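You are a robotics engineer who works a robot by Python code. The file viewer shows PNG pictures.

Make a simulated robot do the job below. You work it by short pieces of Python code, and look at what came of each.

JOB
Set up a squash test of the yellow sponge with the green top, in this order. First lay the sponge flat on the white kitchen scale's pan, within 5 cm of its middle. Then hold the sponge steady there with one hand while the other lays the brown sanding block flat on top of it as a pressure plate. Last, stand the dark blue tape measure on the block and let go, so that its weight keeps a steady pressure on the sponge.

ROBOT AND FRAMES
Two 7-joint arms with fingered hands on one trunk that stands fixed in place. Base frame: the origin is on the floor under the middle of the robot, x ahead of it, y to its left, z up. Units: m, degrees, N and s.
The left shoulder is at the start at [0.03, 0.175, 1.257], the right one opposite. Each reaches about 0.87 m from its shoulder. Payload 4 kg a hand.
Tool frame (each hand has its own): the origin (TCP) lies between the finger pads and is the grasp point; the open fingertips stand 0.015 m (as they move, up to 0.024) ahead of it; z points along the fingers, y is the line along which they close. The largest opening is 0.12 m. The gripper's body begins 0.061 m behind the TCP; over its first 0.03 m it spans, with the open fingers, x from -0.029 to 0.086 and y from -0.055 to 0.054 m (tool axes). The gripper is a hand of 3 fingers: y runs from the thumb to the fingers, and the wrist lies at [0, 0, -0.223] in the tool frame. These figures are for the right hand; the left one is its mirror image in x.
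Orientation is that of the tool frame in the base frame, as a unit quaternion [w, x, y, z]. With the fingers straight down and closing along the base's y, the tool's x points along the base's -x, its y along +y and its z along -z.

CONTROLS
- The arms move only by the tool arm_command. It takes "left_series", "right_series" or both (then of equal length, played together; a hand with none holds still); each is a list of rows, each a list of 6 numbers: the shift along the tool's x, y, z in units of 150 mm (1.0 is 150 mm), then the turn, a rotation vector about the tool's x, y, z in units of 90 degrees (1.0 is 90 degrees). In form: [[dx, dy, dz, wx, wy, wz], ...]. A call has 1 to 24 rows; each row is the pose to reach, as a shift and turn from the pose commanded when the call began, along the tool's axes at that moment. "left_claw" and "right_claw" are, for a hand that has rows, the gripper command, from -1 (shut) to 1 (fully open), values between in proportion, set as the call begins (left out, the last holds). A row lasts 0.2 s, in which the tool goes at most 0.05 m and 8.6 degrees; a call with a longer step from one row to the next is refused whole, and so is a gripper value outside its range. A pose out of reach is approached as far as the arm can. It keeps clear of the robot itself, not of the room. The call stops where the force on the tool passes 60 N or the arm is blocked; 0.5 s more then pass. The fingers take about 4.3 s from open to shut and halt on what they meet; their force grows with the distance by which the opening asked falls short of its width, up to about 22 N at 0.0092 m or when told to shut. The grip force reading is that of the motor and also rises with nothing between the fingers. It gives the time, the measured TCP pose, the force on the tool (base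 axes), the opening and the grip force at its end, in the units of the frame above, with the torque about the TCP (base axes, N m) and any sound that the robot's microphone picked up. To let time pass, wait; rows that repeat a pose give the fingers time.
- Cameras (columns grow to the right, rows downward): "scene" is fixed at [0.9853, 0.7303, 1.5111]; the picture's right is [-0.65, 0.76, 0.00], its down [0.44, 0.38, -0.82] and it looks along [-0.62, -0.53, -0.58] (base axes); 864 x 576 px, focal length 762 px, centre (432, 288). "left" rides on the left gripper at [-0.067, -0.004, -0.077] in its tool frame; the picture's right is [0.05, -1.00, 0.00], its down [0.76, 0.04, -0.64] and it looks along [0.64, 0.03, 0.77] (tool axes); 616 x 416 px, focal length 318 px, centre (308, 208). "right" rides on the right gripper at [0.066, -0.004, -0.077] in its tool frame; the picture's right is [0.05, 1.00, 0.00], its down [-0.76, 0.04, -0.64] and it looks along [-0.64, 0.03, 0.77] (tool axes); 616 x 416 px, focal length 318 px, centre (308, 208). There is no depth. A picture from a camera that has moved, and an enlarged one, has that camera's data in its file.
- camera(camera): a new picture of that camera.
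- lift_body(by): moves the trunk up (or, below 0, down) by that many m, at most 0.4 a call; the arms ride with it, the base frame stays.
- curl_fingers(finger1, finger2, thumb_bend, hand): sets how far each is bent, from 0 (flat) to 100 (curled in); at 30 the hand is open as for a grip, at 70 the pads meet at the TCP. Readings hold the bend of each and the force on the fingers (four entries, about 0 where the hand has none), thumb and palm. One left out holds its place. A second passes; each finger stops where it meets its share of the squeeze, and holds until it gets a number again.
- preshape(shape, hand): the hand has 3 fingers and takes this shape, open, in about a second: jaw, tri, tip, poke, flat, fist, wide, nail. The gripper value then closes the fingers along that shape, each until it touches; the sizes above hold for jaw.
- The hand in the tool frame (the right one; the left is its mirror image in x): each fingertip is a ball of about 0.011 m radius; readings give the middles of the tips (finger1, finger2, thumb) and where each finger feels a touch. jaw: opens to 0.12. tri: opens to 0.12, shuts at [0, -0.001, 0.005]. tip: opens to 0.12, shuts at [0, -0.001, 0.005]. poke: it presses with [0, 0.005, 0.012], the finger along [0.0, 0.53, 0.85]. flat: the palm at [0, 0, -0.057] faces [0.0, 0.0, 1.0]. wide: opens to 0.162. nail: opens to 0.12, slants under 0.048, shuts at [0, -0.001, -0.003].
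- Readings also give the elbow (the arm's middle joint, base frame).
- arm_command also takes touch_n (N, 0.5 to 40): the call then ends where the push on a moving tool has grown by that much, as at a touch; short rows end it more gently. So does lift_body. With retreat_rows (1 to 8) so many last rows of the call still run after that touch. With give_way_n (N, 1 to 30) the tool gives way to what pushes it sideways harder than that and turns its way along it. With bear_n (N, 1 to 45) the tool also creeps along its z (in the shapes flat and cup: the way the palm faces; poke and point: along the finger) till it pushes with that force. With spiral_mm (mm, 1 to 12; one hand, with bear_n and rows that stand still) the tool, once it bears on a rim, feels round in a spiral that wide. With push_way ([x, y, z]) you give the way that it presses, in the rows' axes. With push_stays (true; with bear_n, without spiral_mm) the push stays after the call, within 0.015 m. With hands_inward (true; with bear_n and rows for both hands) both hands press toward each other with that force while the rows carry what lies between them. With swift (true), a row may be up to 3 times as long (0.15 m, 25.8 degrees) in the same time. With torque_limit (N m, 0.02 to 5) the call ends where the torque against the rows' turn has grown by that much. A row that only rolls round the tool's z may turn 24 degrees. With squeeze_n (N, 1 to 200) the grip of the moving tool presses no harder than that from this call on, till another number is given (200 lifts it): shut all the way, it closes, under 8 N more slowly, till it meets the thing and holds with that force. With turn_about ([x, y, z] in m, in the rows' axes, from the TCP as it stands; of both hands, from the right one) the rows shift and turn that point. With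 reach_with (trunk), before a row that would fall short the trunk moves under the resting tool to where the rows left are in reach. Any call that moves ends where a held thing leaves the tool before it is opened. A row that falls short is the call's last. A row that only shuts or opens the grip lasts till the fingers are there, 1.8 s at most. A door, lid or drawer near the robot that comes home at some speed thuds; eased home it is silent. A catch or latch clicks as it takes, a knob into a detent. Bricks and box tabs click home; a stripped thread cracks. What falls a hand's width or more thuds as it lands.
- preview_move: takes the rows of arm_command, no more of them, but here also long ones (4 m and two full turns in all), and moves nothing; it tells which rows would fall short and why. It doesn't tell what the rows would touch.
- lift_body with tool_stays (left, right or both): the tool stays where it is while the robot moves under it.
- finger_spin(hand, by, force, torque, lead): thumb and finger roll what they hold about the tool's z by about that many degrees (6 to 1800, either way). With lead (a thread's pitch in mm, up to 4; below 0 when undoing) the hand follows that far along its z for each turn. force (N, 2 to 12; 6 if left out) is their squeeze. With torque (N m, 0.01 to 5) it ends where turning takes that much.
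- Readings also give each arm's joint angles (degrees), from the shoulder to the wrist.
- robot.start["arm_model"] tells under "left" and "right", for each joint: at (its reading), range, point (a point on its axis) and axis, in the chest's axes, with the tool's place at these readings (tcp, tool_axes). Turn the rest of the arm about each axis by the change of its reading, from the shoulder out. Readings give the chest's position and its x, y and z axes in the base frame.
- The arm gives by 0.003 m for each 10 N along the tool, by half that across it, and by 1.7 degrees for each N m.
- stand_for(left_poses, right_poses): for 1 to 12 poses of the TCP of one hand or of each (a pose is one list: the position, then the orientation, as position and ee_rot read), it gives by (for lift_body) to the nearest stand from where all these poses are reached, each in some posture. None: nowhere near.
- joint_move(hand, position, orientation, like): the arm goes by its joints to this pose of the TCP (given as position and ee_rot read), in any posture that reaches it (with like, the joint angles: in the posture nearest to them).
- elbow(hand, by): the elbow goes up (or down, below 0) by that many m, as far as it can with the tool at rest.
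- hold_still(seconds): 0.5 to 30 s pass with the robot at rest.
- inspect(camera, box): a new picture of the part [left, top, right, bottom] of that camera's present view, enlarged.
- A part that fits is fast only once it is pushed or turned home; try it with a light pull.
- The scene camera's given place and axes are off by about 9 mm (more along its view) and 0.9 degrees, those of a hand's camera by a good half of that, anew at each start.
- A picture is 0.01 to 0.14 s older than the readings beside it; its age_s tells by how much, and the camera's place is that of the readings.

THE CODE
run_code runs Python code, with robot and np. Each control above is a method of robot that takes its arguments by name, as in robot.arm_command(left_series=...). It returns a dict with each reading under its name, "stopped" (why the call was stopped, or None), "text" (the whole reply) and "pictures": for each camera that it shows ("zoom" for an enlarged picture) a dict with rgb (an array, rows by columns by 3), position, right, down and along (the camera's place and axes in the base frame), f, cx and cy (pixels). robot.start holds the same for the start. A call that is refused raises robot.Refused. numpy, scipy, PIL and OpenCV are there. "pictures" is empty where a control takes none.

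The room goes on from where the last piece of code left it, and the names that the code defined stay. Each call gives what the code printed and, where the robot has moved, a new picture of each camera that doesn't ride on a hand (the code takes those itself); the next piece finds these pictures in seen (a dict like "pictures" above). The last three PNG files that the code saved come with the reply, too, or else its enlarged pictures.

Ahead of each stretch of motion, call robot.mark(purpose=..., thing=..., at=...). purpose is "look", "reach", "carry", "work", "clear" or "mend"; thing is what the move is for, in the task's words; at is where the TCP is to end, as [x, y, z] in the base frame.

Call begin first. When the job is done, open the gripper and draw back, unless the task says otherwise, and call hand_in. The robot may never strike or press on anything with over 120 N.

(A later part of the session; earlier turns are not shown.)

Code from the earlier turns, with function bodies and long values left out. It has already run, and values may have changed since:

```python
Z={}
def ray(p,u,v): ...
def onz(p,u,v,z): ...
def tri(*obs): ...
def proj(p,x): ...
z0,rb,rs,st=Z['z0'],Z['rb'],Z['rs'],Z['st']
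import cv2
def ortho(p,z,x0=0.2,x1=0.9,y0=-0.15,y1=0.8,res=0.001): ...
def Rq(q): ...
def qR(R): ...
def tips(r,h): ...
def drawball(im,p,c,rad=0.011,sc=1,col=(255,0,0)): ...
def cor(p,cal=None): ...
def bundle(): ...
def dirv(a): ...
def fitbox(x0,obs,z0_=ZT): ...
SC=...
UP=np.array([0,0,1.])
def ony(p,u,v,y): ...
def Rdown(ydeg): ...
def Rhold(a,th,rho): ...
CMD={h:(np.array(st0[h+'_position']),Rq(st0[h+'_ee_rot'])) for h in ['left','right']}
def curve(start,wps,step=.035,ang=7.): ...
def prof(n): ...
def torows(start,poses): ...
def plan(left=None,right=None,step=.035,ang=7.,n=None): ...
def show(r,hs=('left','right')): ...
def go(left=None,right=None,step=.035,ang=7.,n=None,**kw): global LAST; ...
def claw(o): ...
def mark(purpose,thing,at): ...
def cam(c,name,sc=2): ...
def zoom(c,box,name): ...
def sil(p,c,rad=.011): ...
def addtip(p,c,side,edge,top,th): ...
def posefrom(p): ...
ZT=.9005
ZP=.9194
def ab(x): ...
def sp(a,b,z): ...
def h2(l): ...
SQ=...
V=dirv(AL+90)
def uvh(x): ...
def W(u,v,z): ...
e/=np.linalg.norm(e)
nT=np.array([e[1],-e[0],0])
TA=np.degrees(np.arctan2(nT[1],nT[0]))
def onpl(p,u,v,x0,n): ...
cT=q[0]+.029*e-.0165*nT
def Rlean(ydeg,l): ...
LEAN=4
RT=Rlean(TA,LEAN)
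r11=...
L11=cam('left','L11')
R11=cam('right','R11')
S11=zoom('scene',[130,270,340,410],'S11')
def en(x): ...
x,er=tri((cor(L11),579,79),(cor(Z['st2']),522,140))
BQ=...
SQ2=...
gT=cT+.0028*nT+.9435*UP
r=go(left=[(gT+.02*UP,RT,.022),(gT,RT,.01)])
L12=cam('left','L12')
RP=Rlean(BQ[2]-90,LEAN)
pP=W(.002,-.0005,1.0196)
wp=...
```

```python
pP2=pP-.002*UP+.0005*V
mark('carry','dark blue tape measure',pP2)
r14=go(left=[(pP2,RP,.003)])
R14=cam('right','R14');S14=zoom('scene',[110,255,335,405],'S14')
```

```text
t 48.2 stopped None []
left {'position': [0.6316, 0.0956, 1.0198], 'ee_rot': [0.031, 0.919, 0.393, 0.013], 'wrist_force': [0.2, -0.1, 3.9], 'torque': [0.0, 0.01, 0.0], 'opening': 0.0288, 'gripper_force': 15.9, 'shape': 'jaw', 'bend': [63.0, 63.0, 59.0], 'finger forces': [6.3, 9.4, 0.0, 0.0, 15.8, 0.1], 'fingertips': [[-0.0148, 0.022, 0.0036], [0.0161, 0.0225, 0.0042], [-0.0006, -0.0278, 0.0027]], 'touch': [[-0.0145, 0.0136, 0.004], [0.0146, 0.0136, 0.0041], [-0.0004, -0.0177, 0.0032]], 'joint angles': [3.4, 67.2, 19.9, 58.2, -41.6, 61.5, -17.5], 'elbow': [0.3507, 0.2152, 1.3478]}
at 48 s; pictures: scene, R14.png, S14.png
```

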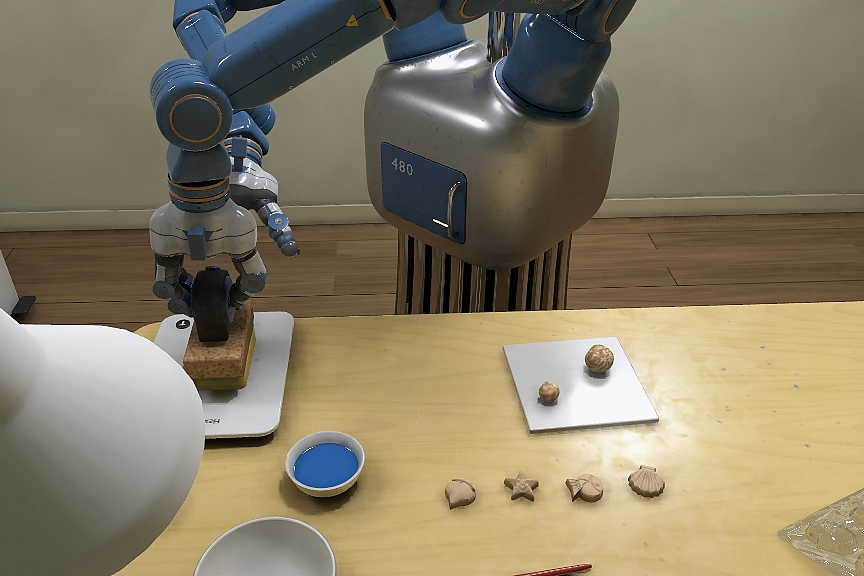

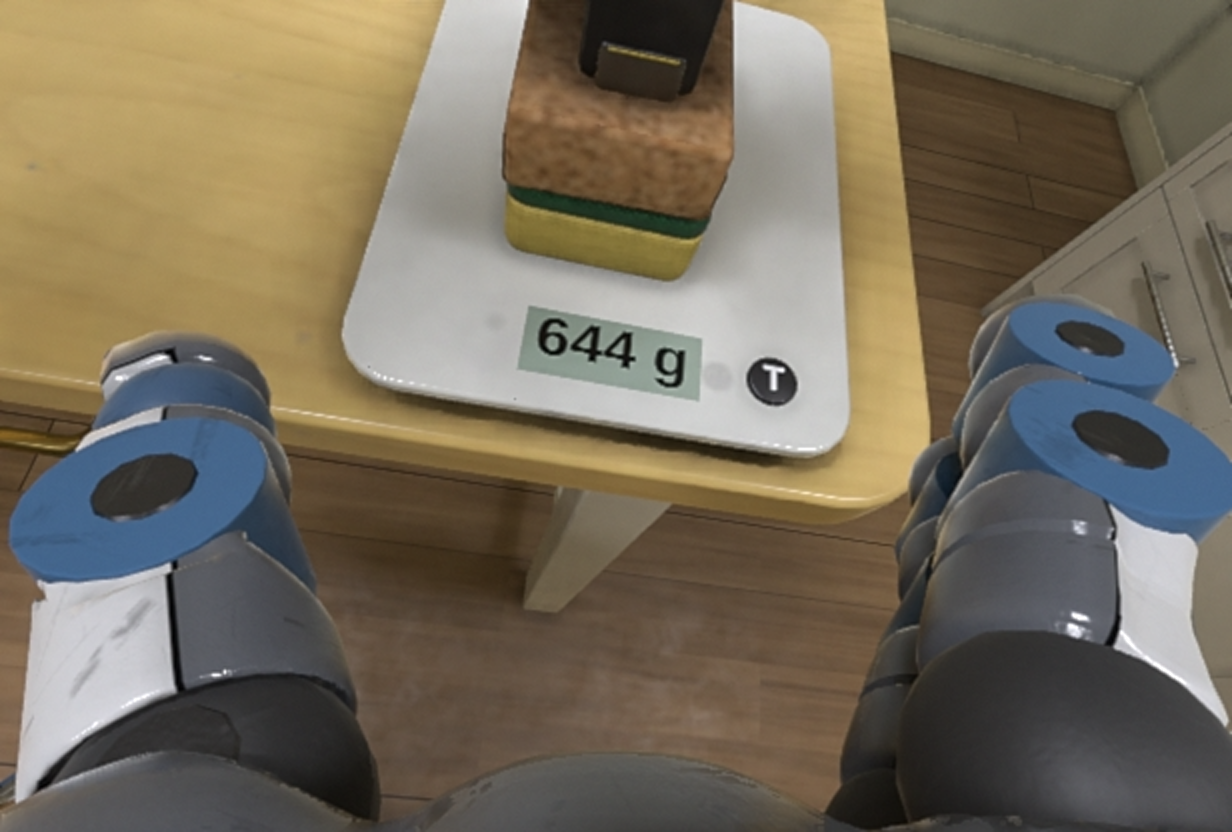

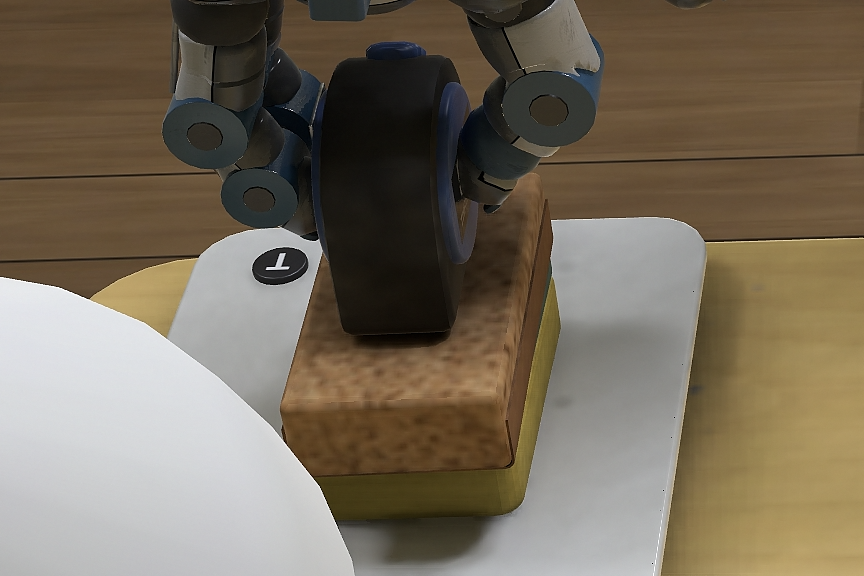

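```python
pEnd=np.array([.53,.25,1.15])
mark('clear','dark blue tape measure',pEnd)
r=go(left=[CMD['left']],n=1,left_claw=claw(.09))
assert r['left_opening']>.07
r15=go(left=[(pP2-.07*RP[:,2],RP,.022),(pEnd,RP,.035)],left_claw=1)
R15=cam('right','R15');S15=zoom('scene',[110,255,335,405],'S15');L15=cam('left','L15')
```

```text
t 50.6 stopped None []
left {'position': [0.632, 0.0955, 1.0203], 'ee_rot': [0.032, 0.919, 0.393, 0.013], 'wrist_force': [0.2, 0.1, -0.6], 'mean force': [-0.2, -0.05, 0.17], 'torque': [0.01, -0.01, -0.03], 'opening': 0.0896, 'gripper_force': 0.1, 'shape': 'jaw', 'bend': [41.0, 40.0, 40.0], 'finger forces': [0.0, 0.1, 0.1, 0.1, 0.0, 0.0], 'fingertips': [[-0.0149, 0.0551, 0.0041], [0.0163, 0.0556, 0.0054], [-0.0005, -0.0561, 0.003]], 'joint angles': [3.3, 67.2, 19.9, 57.8, -41.5, 61.8, -17.7], 'elbow': [0.3488, 0.2126, 1.3461]}
t 53.4 stopped None []
left {'position': [0.5293, 0.2504, 1.1486], 'ee_rot': [0.032, 0.919, 0.393, 0.014], 'wrist_force': [0.0, -0.3, -0.3], 'torque': [0.01, 0.03, 0.0], 'opening': 0.1198, 'gripper_force': 0.1, 'shape': 'jaw', 'bend': [30.0, 29.0, 30.0], 'finger forces': [0.0, 0.1, 0.0, 0.0, 0.1, 0.0], 'fingertips': [[-0.0149, 0.0701, 0.0052], [0.0155, 0.0712, 0.0052], [0.0, -0.0725, 0.0029]], 'joint angles': [21.4, 34.0, 24.0, 88.7, -35.2, 61.2, -28.0], 'elbow': [0.234, 0.3227, 1.4728]}
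at 53 s; pictures: scene, R15.png, S15.png, L15.png
```

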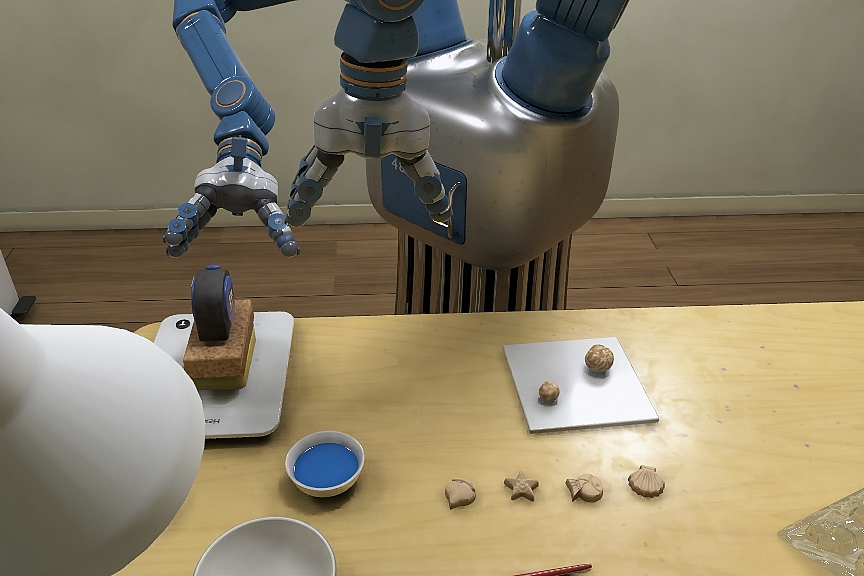

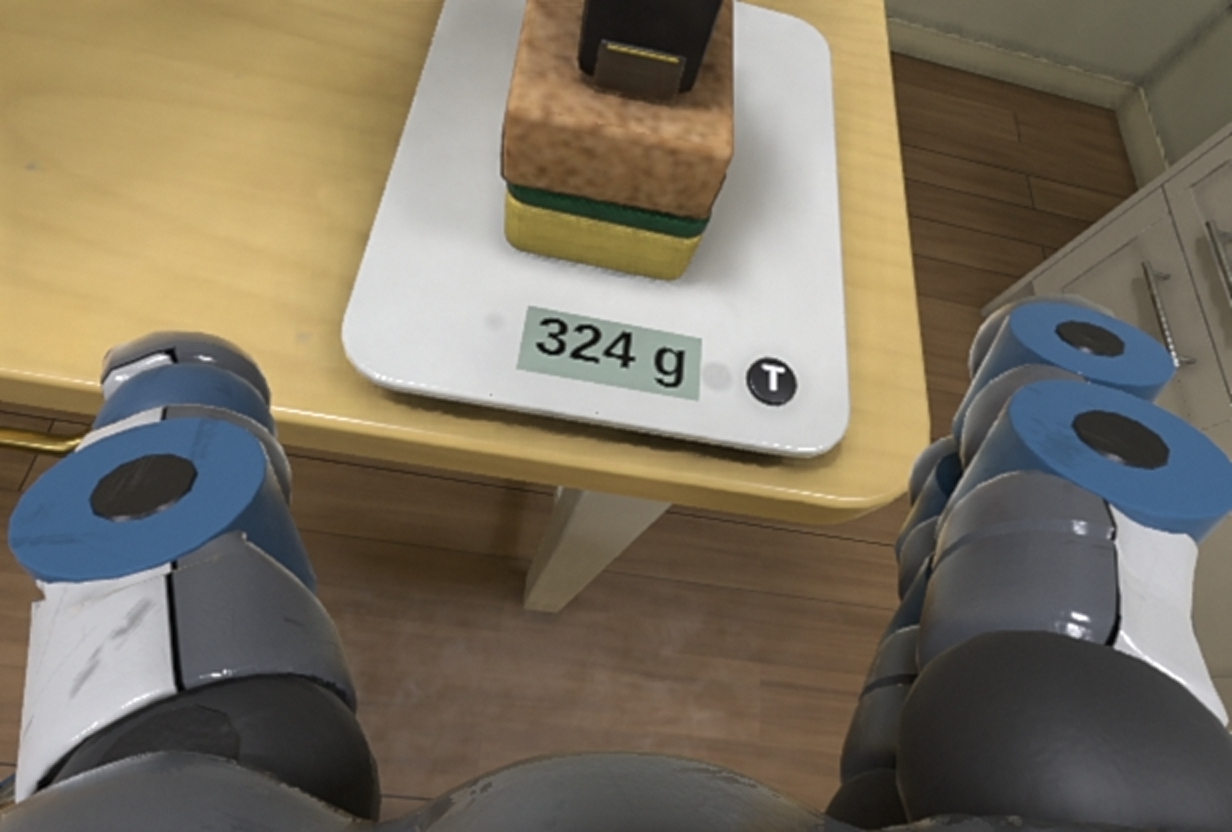

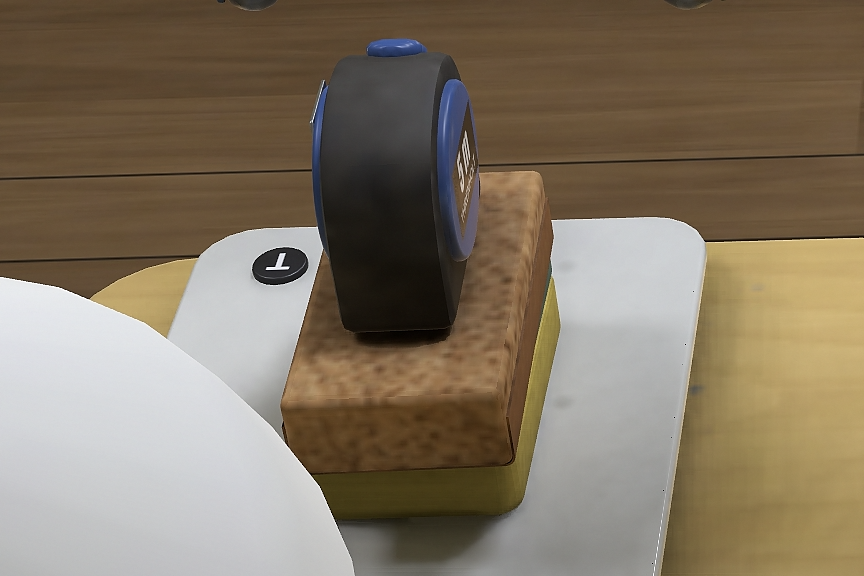

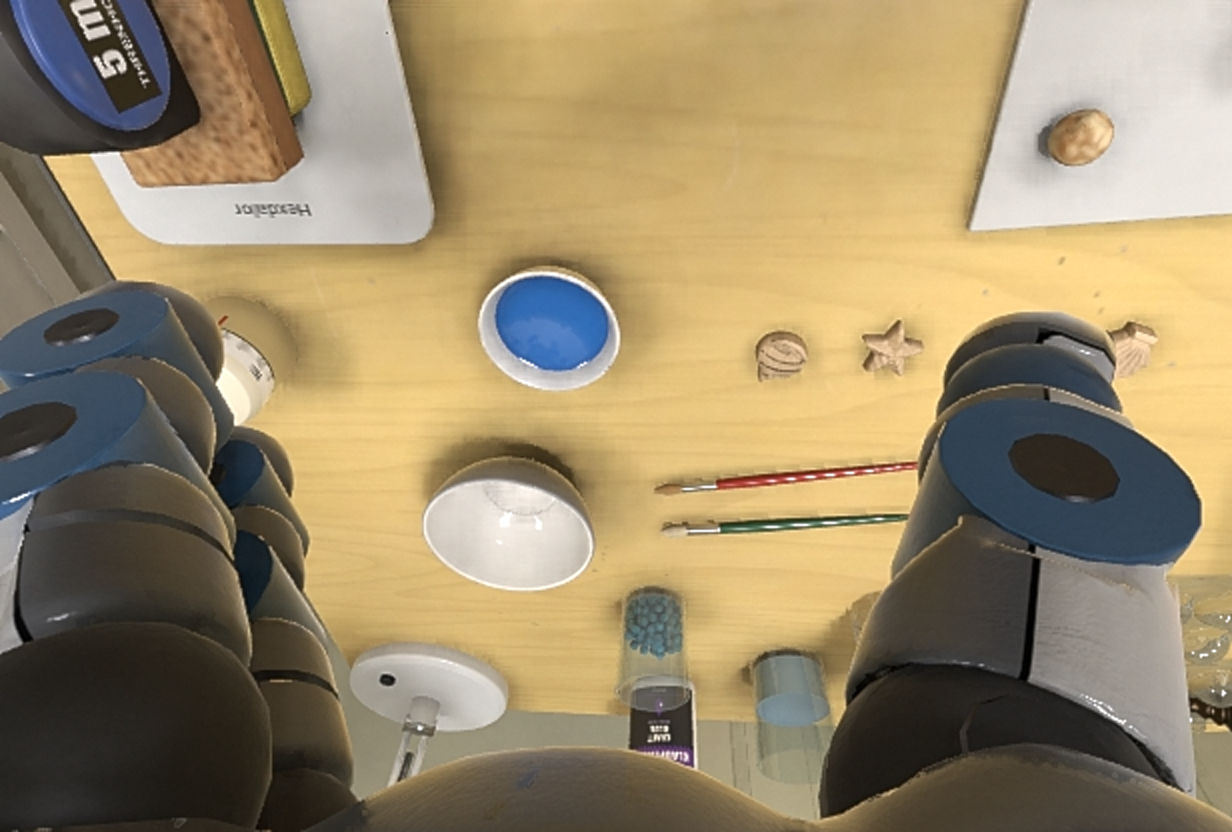

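```python
r=robot.hold_still(seconds=2)
R16=cam('right','R16',1);S16=zoom('scene',[110,255,335,405],'S16')
g=lambda p:cv2.cvtColor(p['rgb'][30:530,270:570],cv2.COLOR_RGB2GRAY).astype('f4')
print('shift px',cv2.phaseCorrelate(g(S15),g(S16)),'sponge from pan middle',np.linalg.norm(SQ[:2]-SC[:2]))
```

```text
shift px ((0.003386933561046135, -0.0004547841709268141), 0.9938165723164877) sponge from pan middle 0.011427616310694536
at 55 s; pictures: scene, R16.png, S16.png
```

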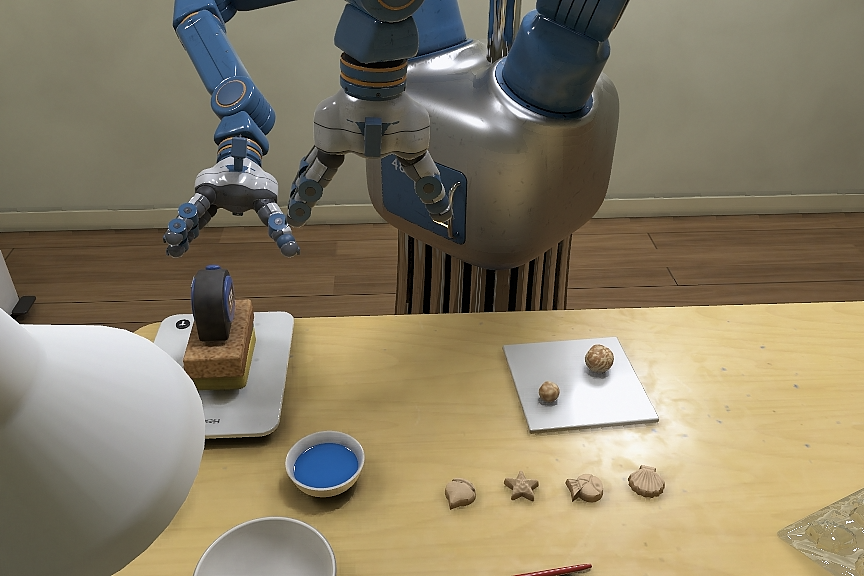

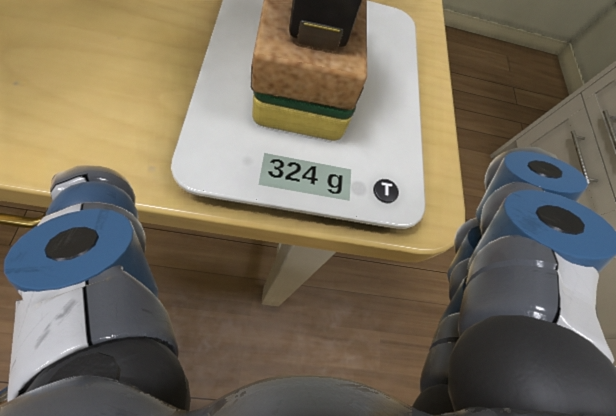

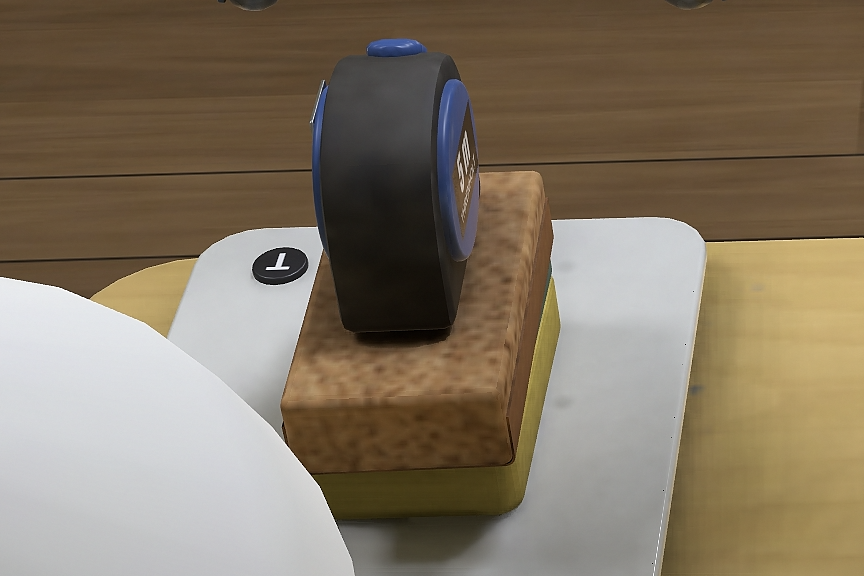

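Request:
hand_in()

```text
Handed in.
```

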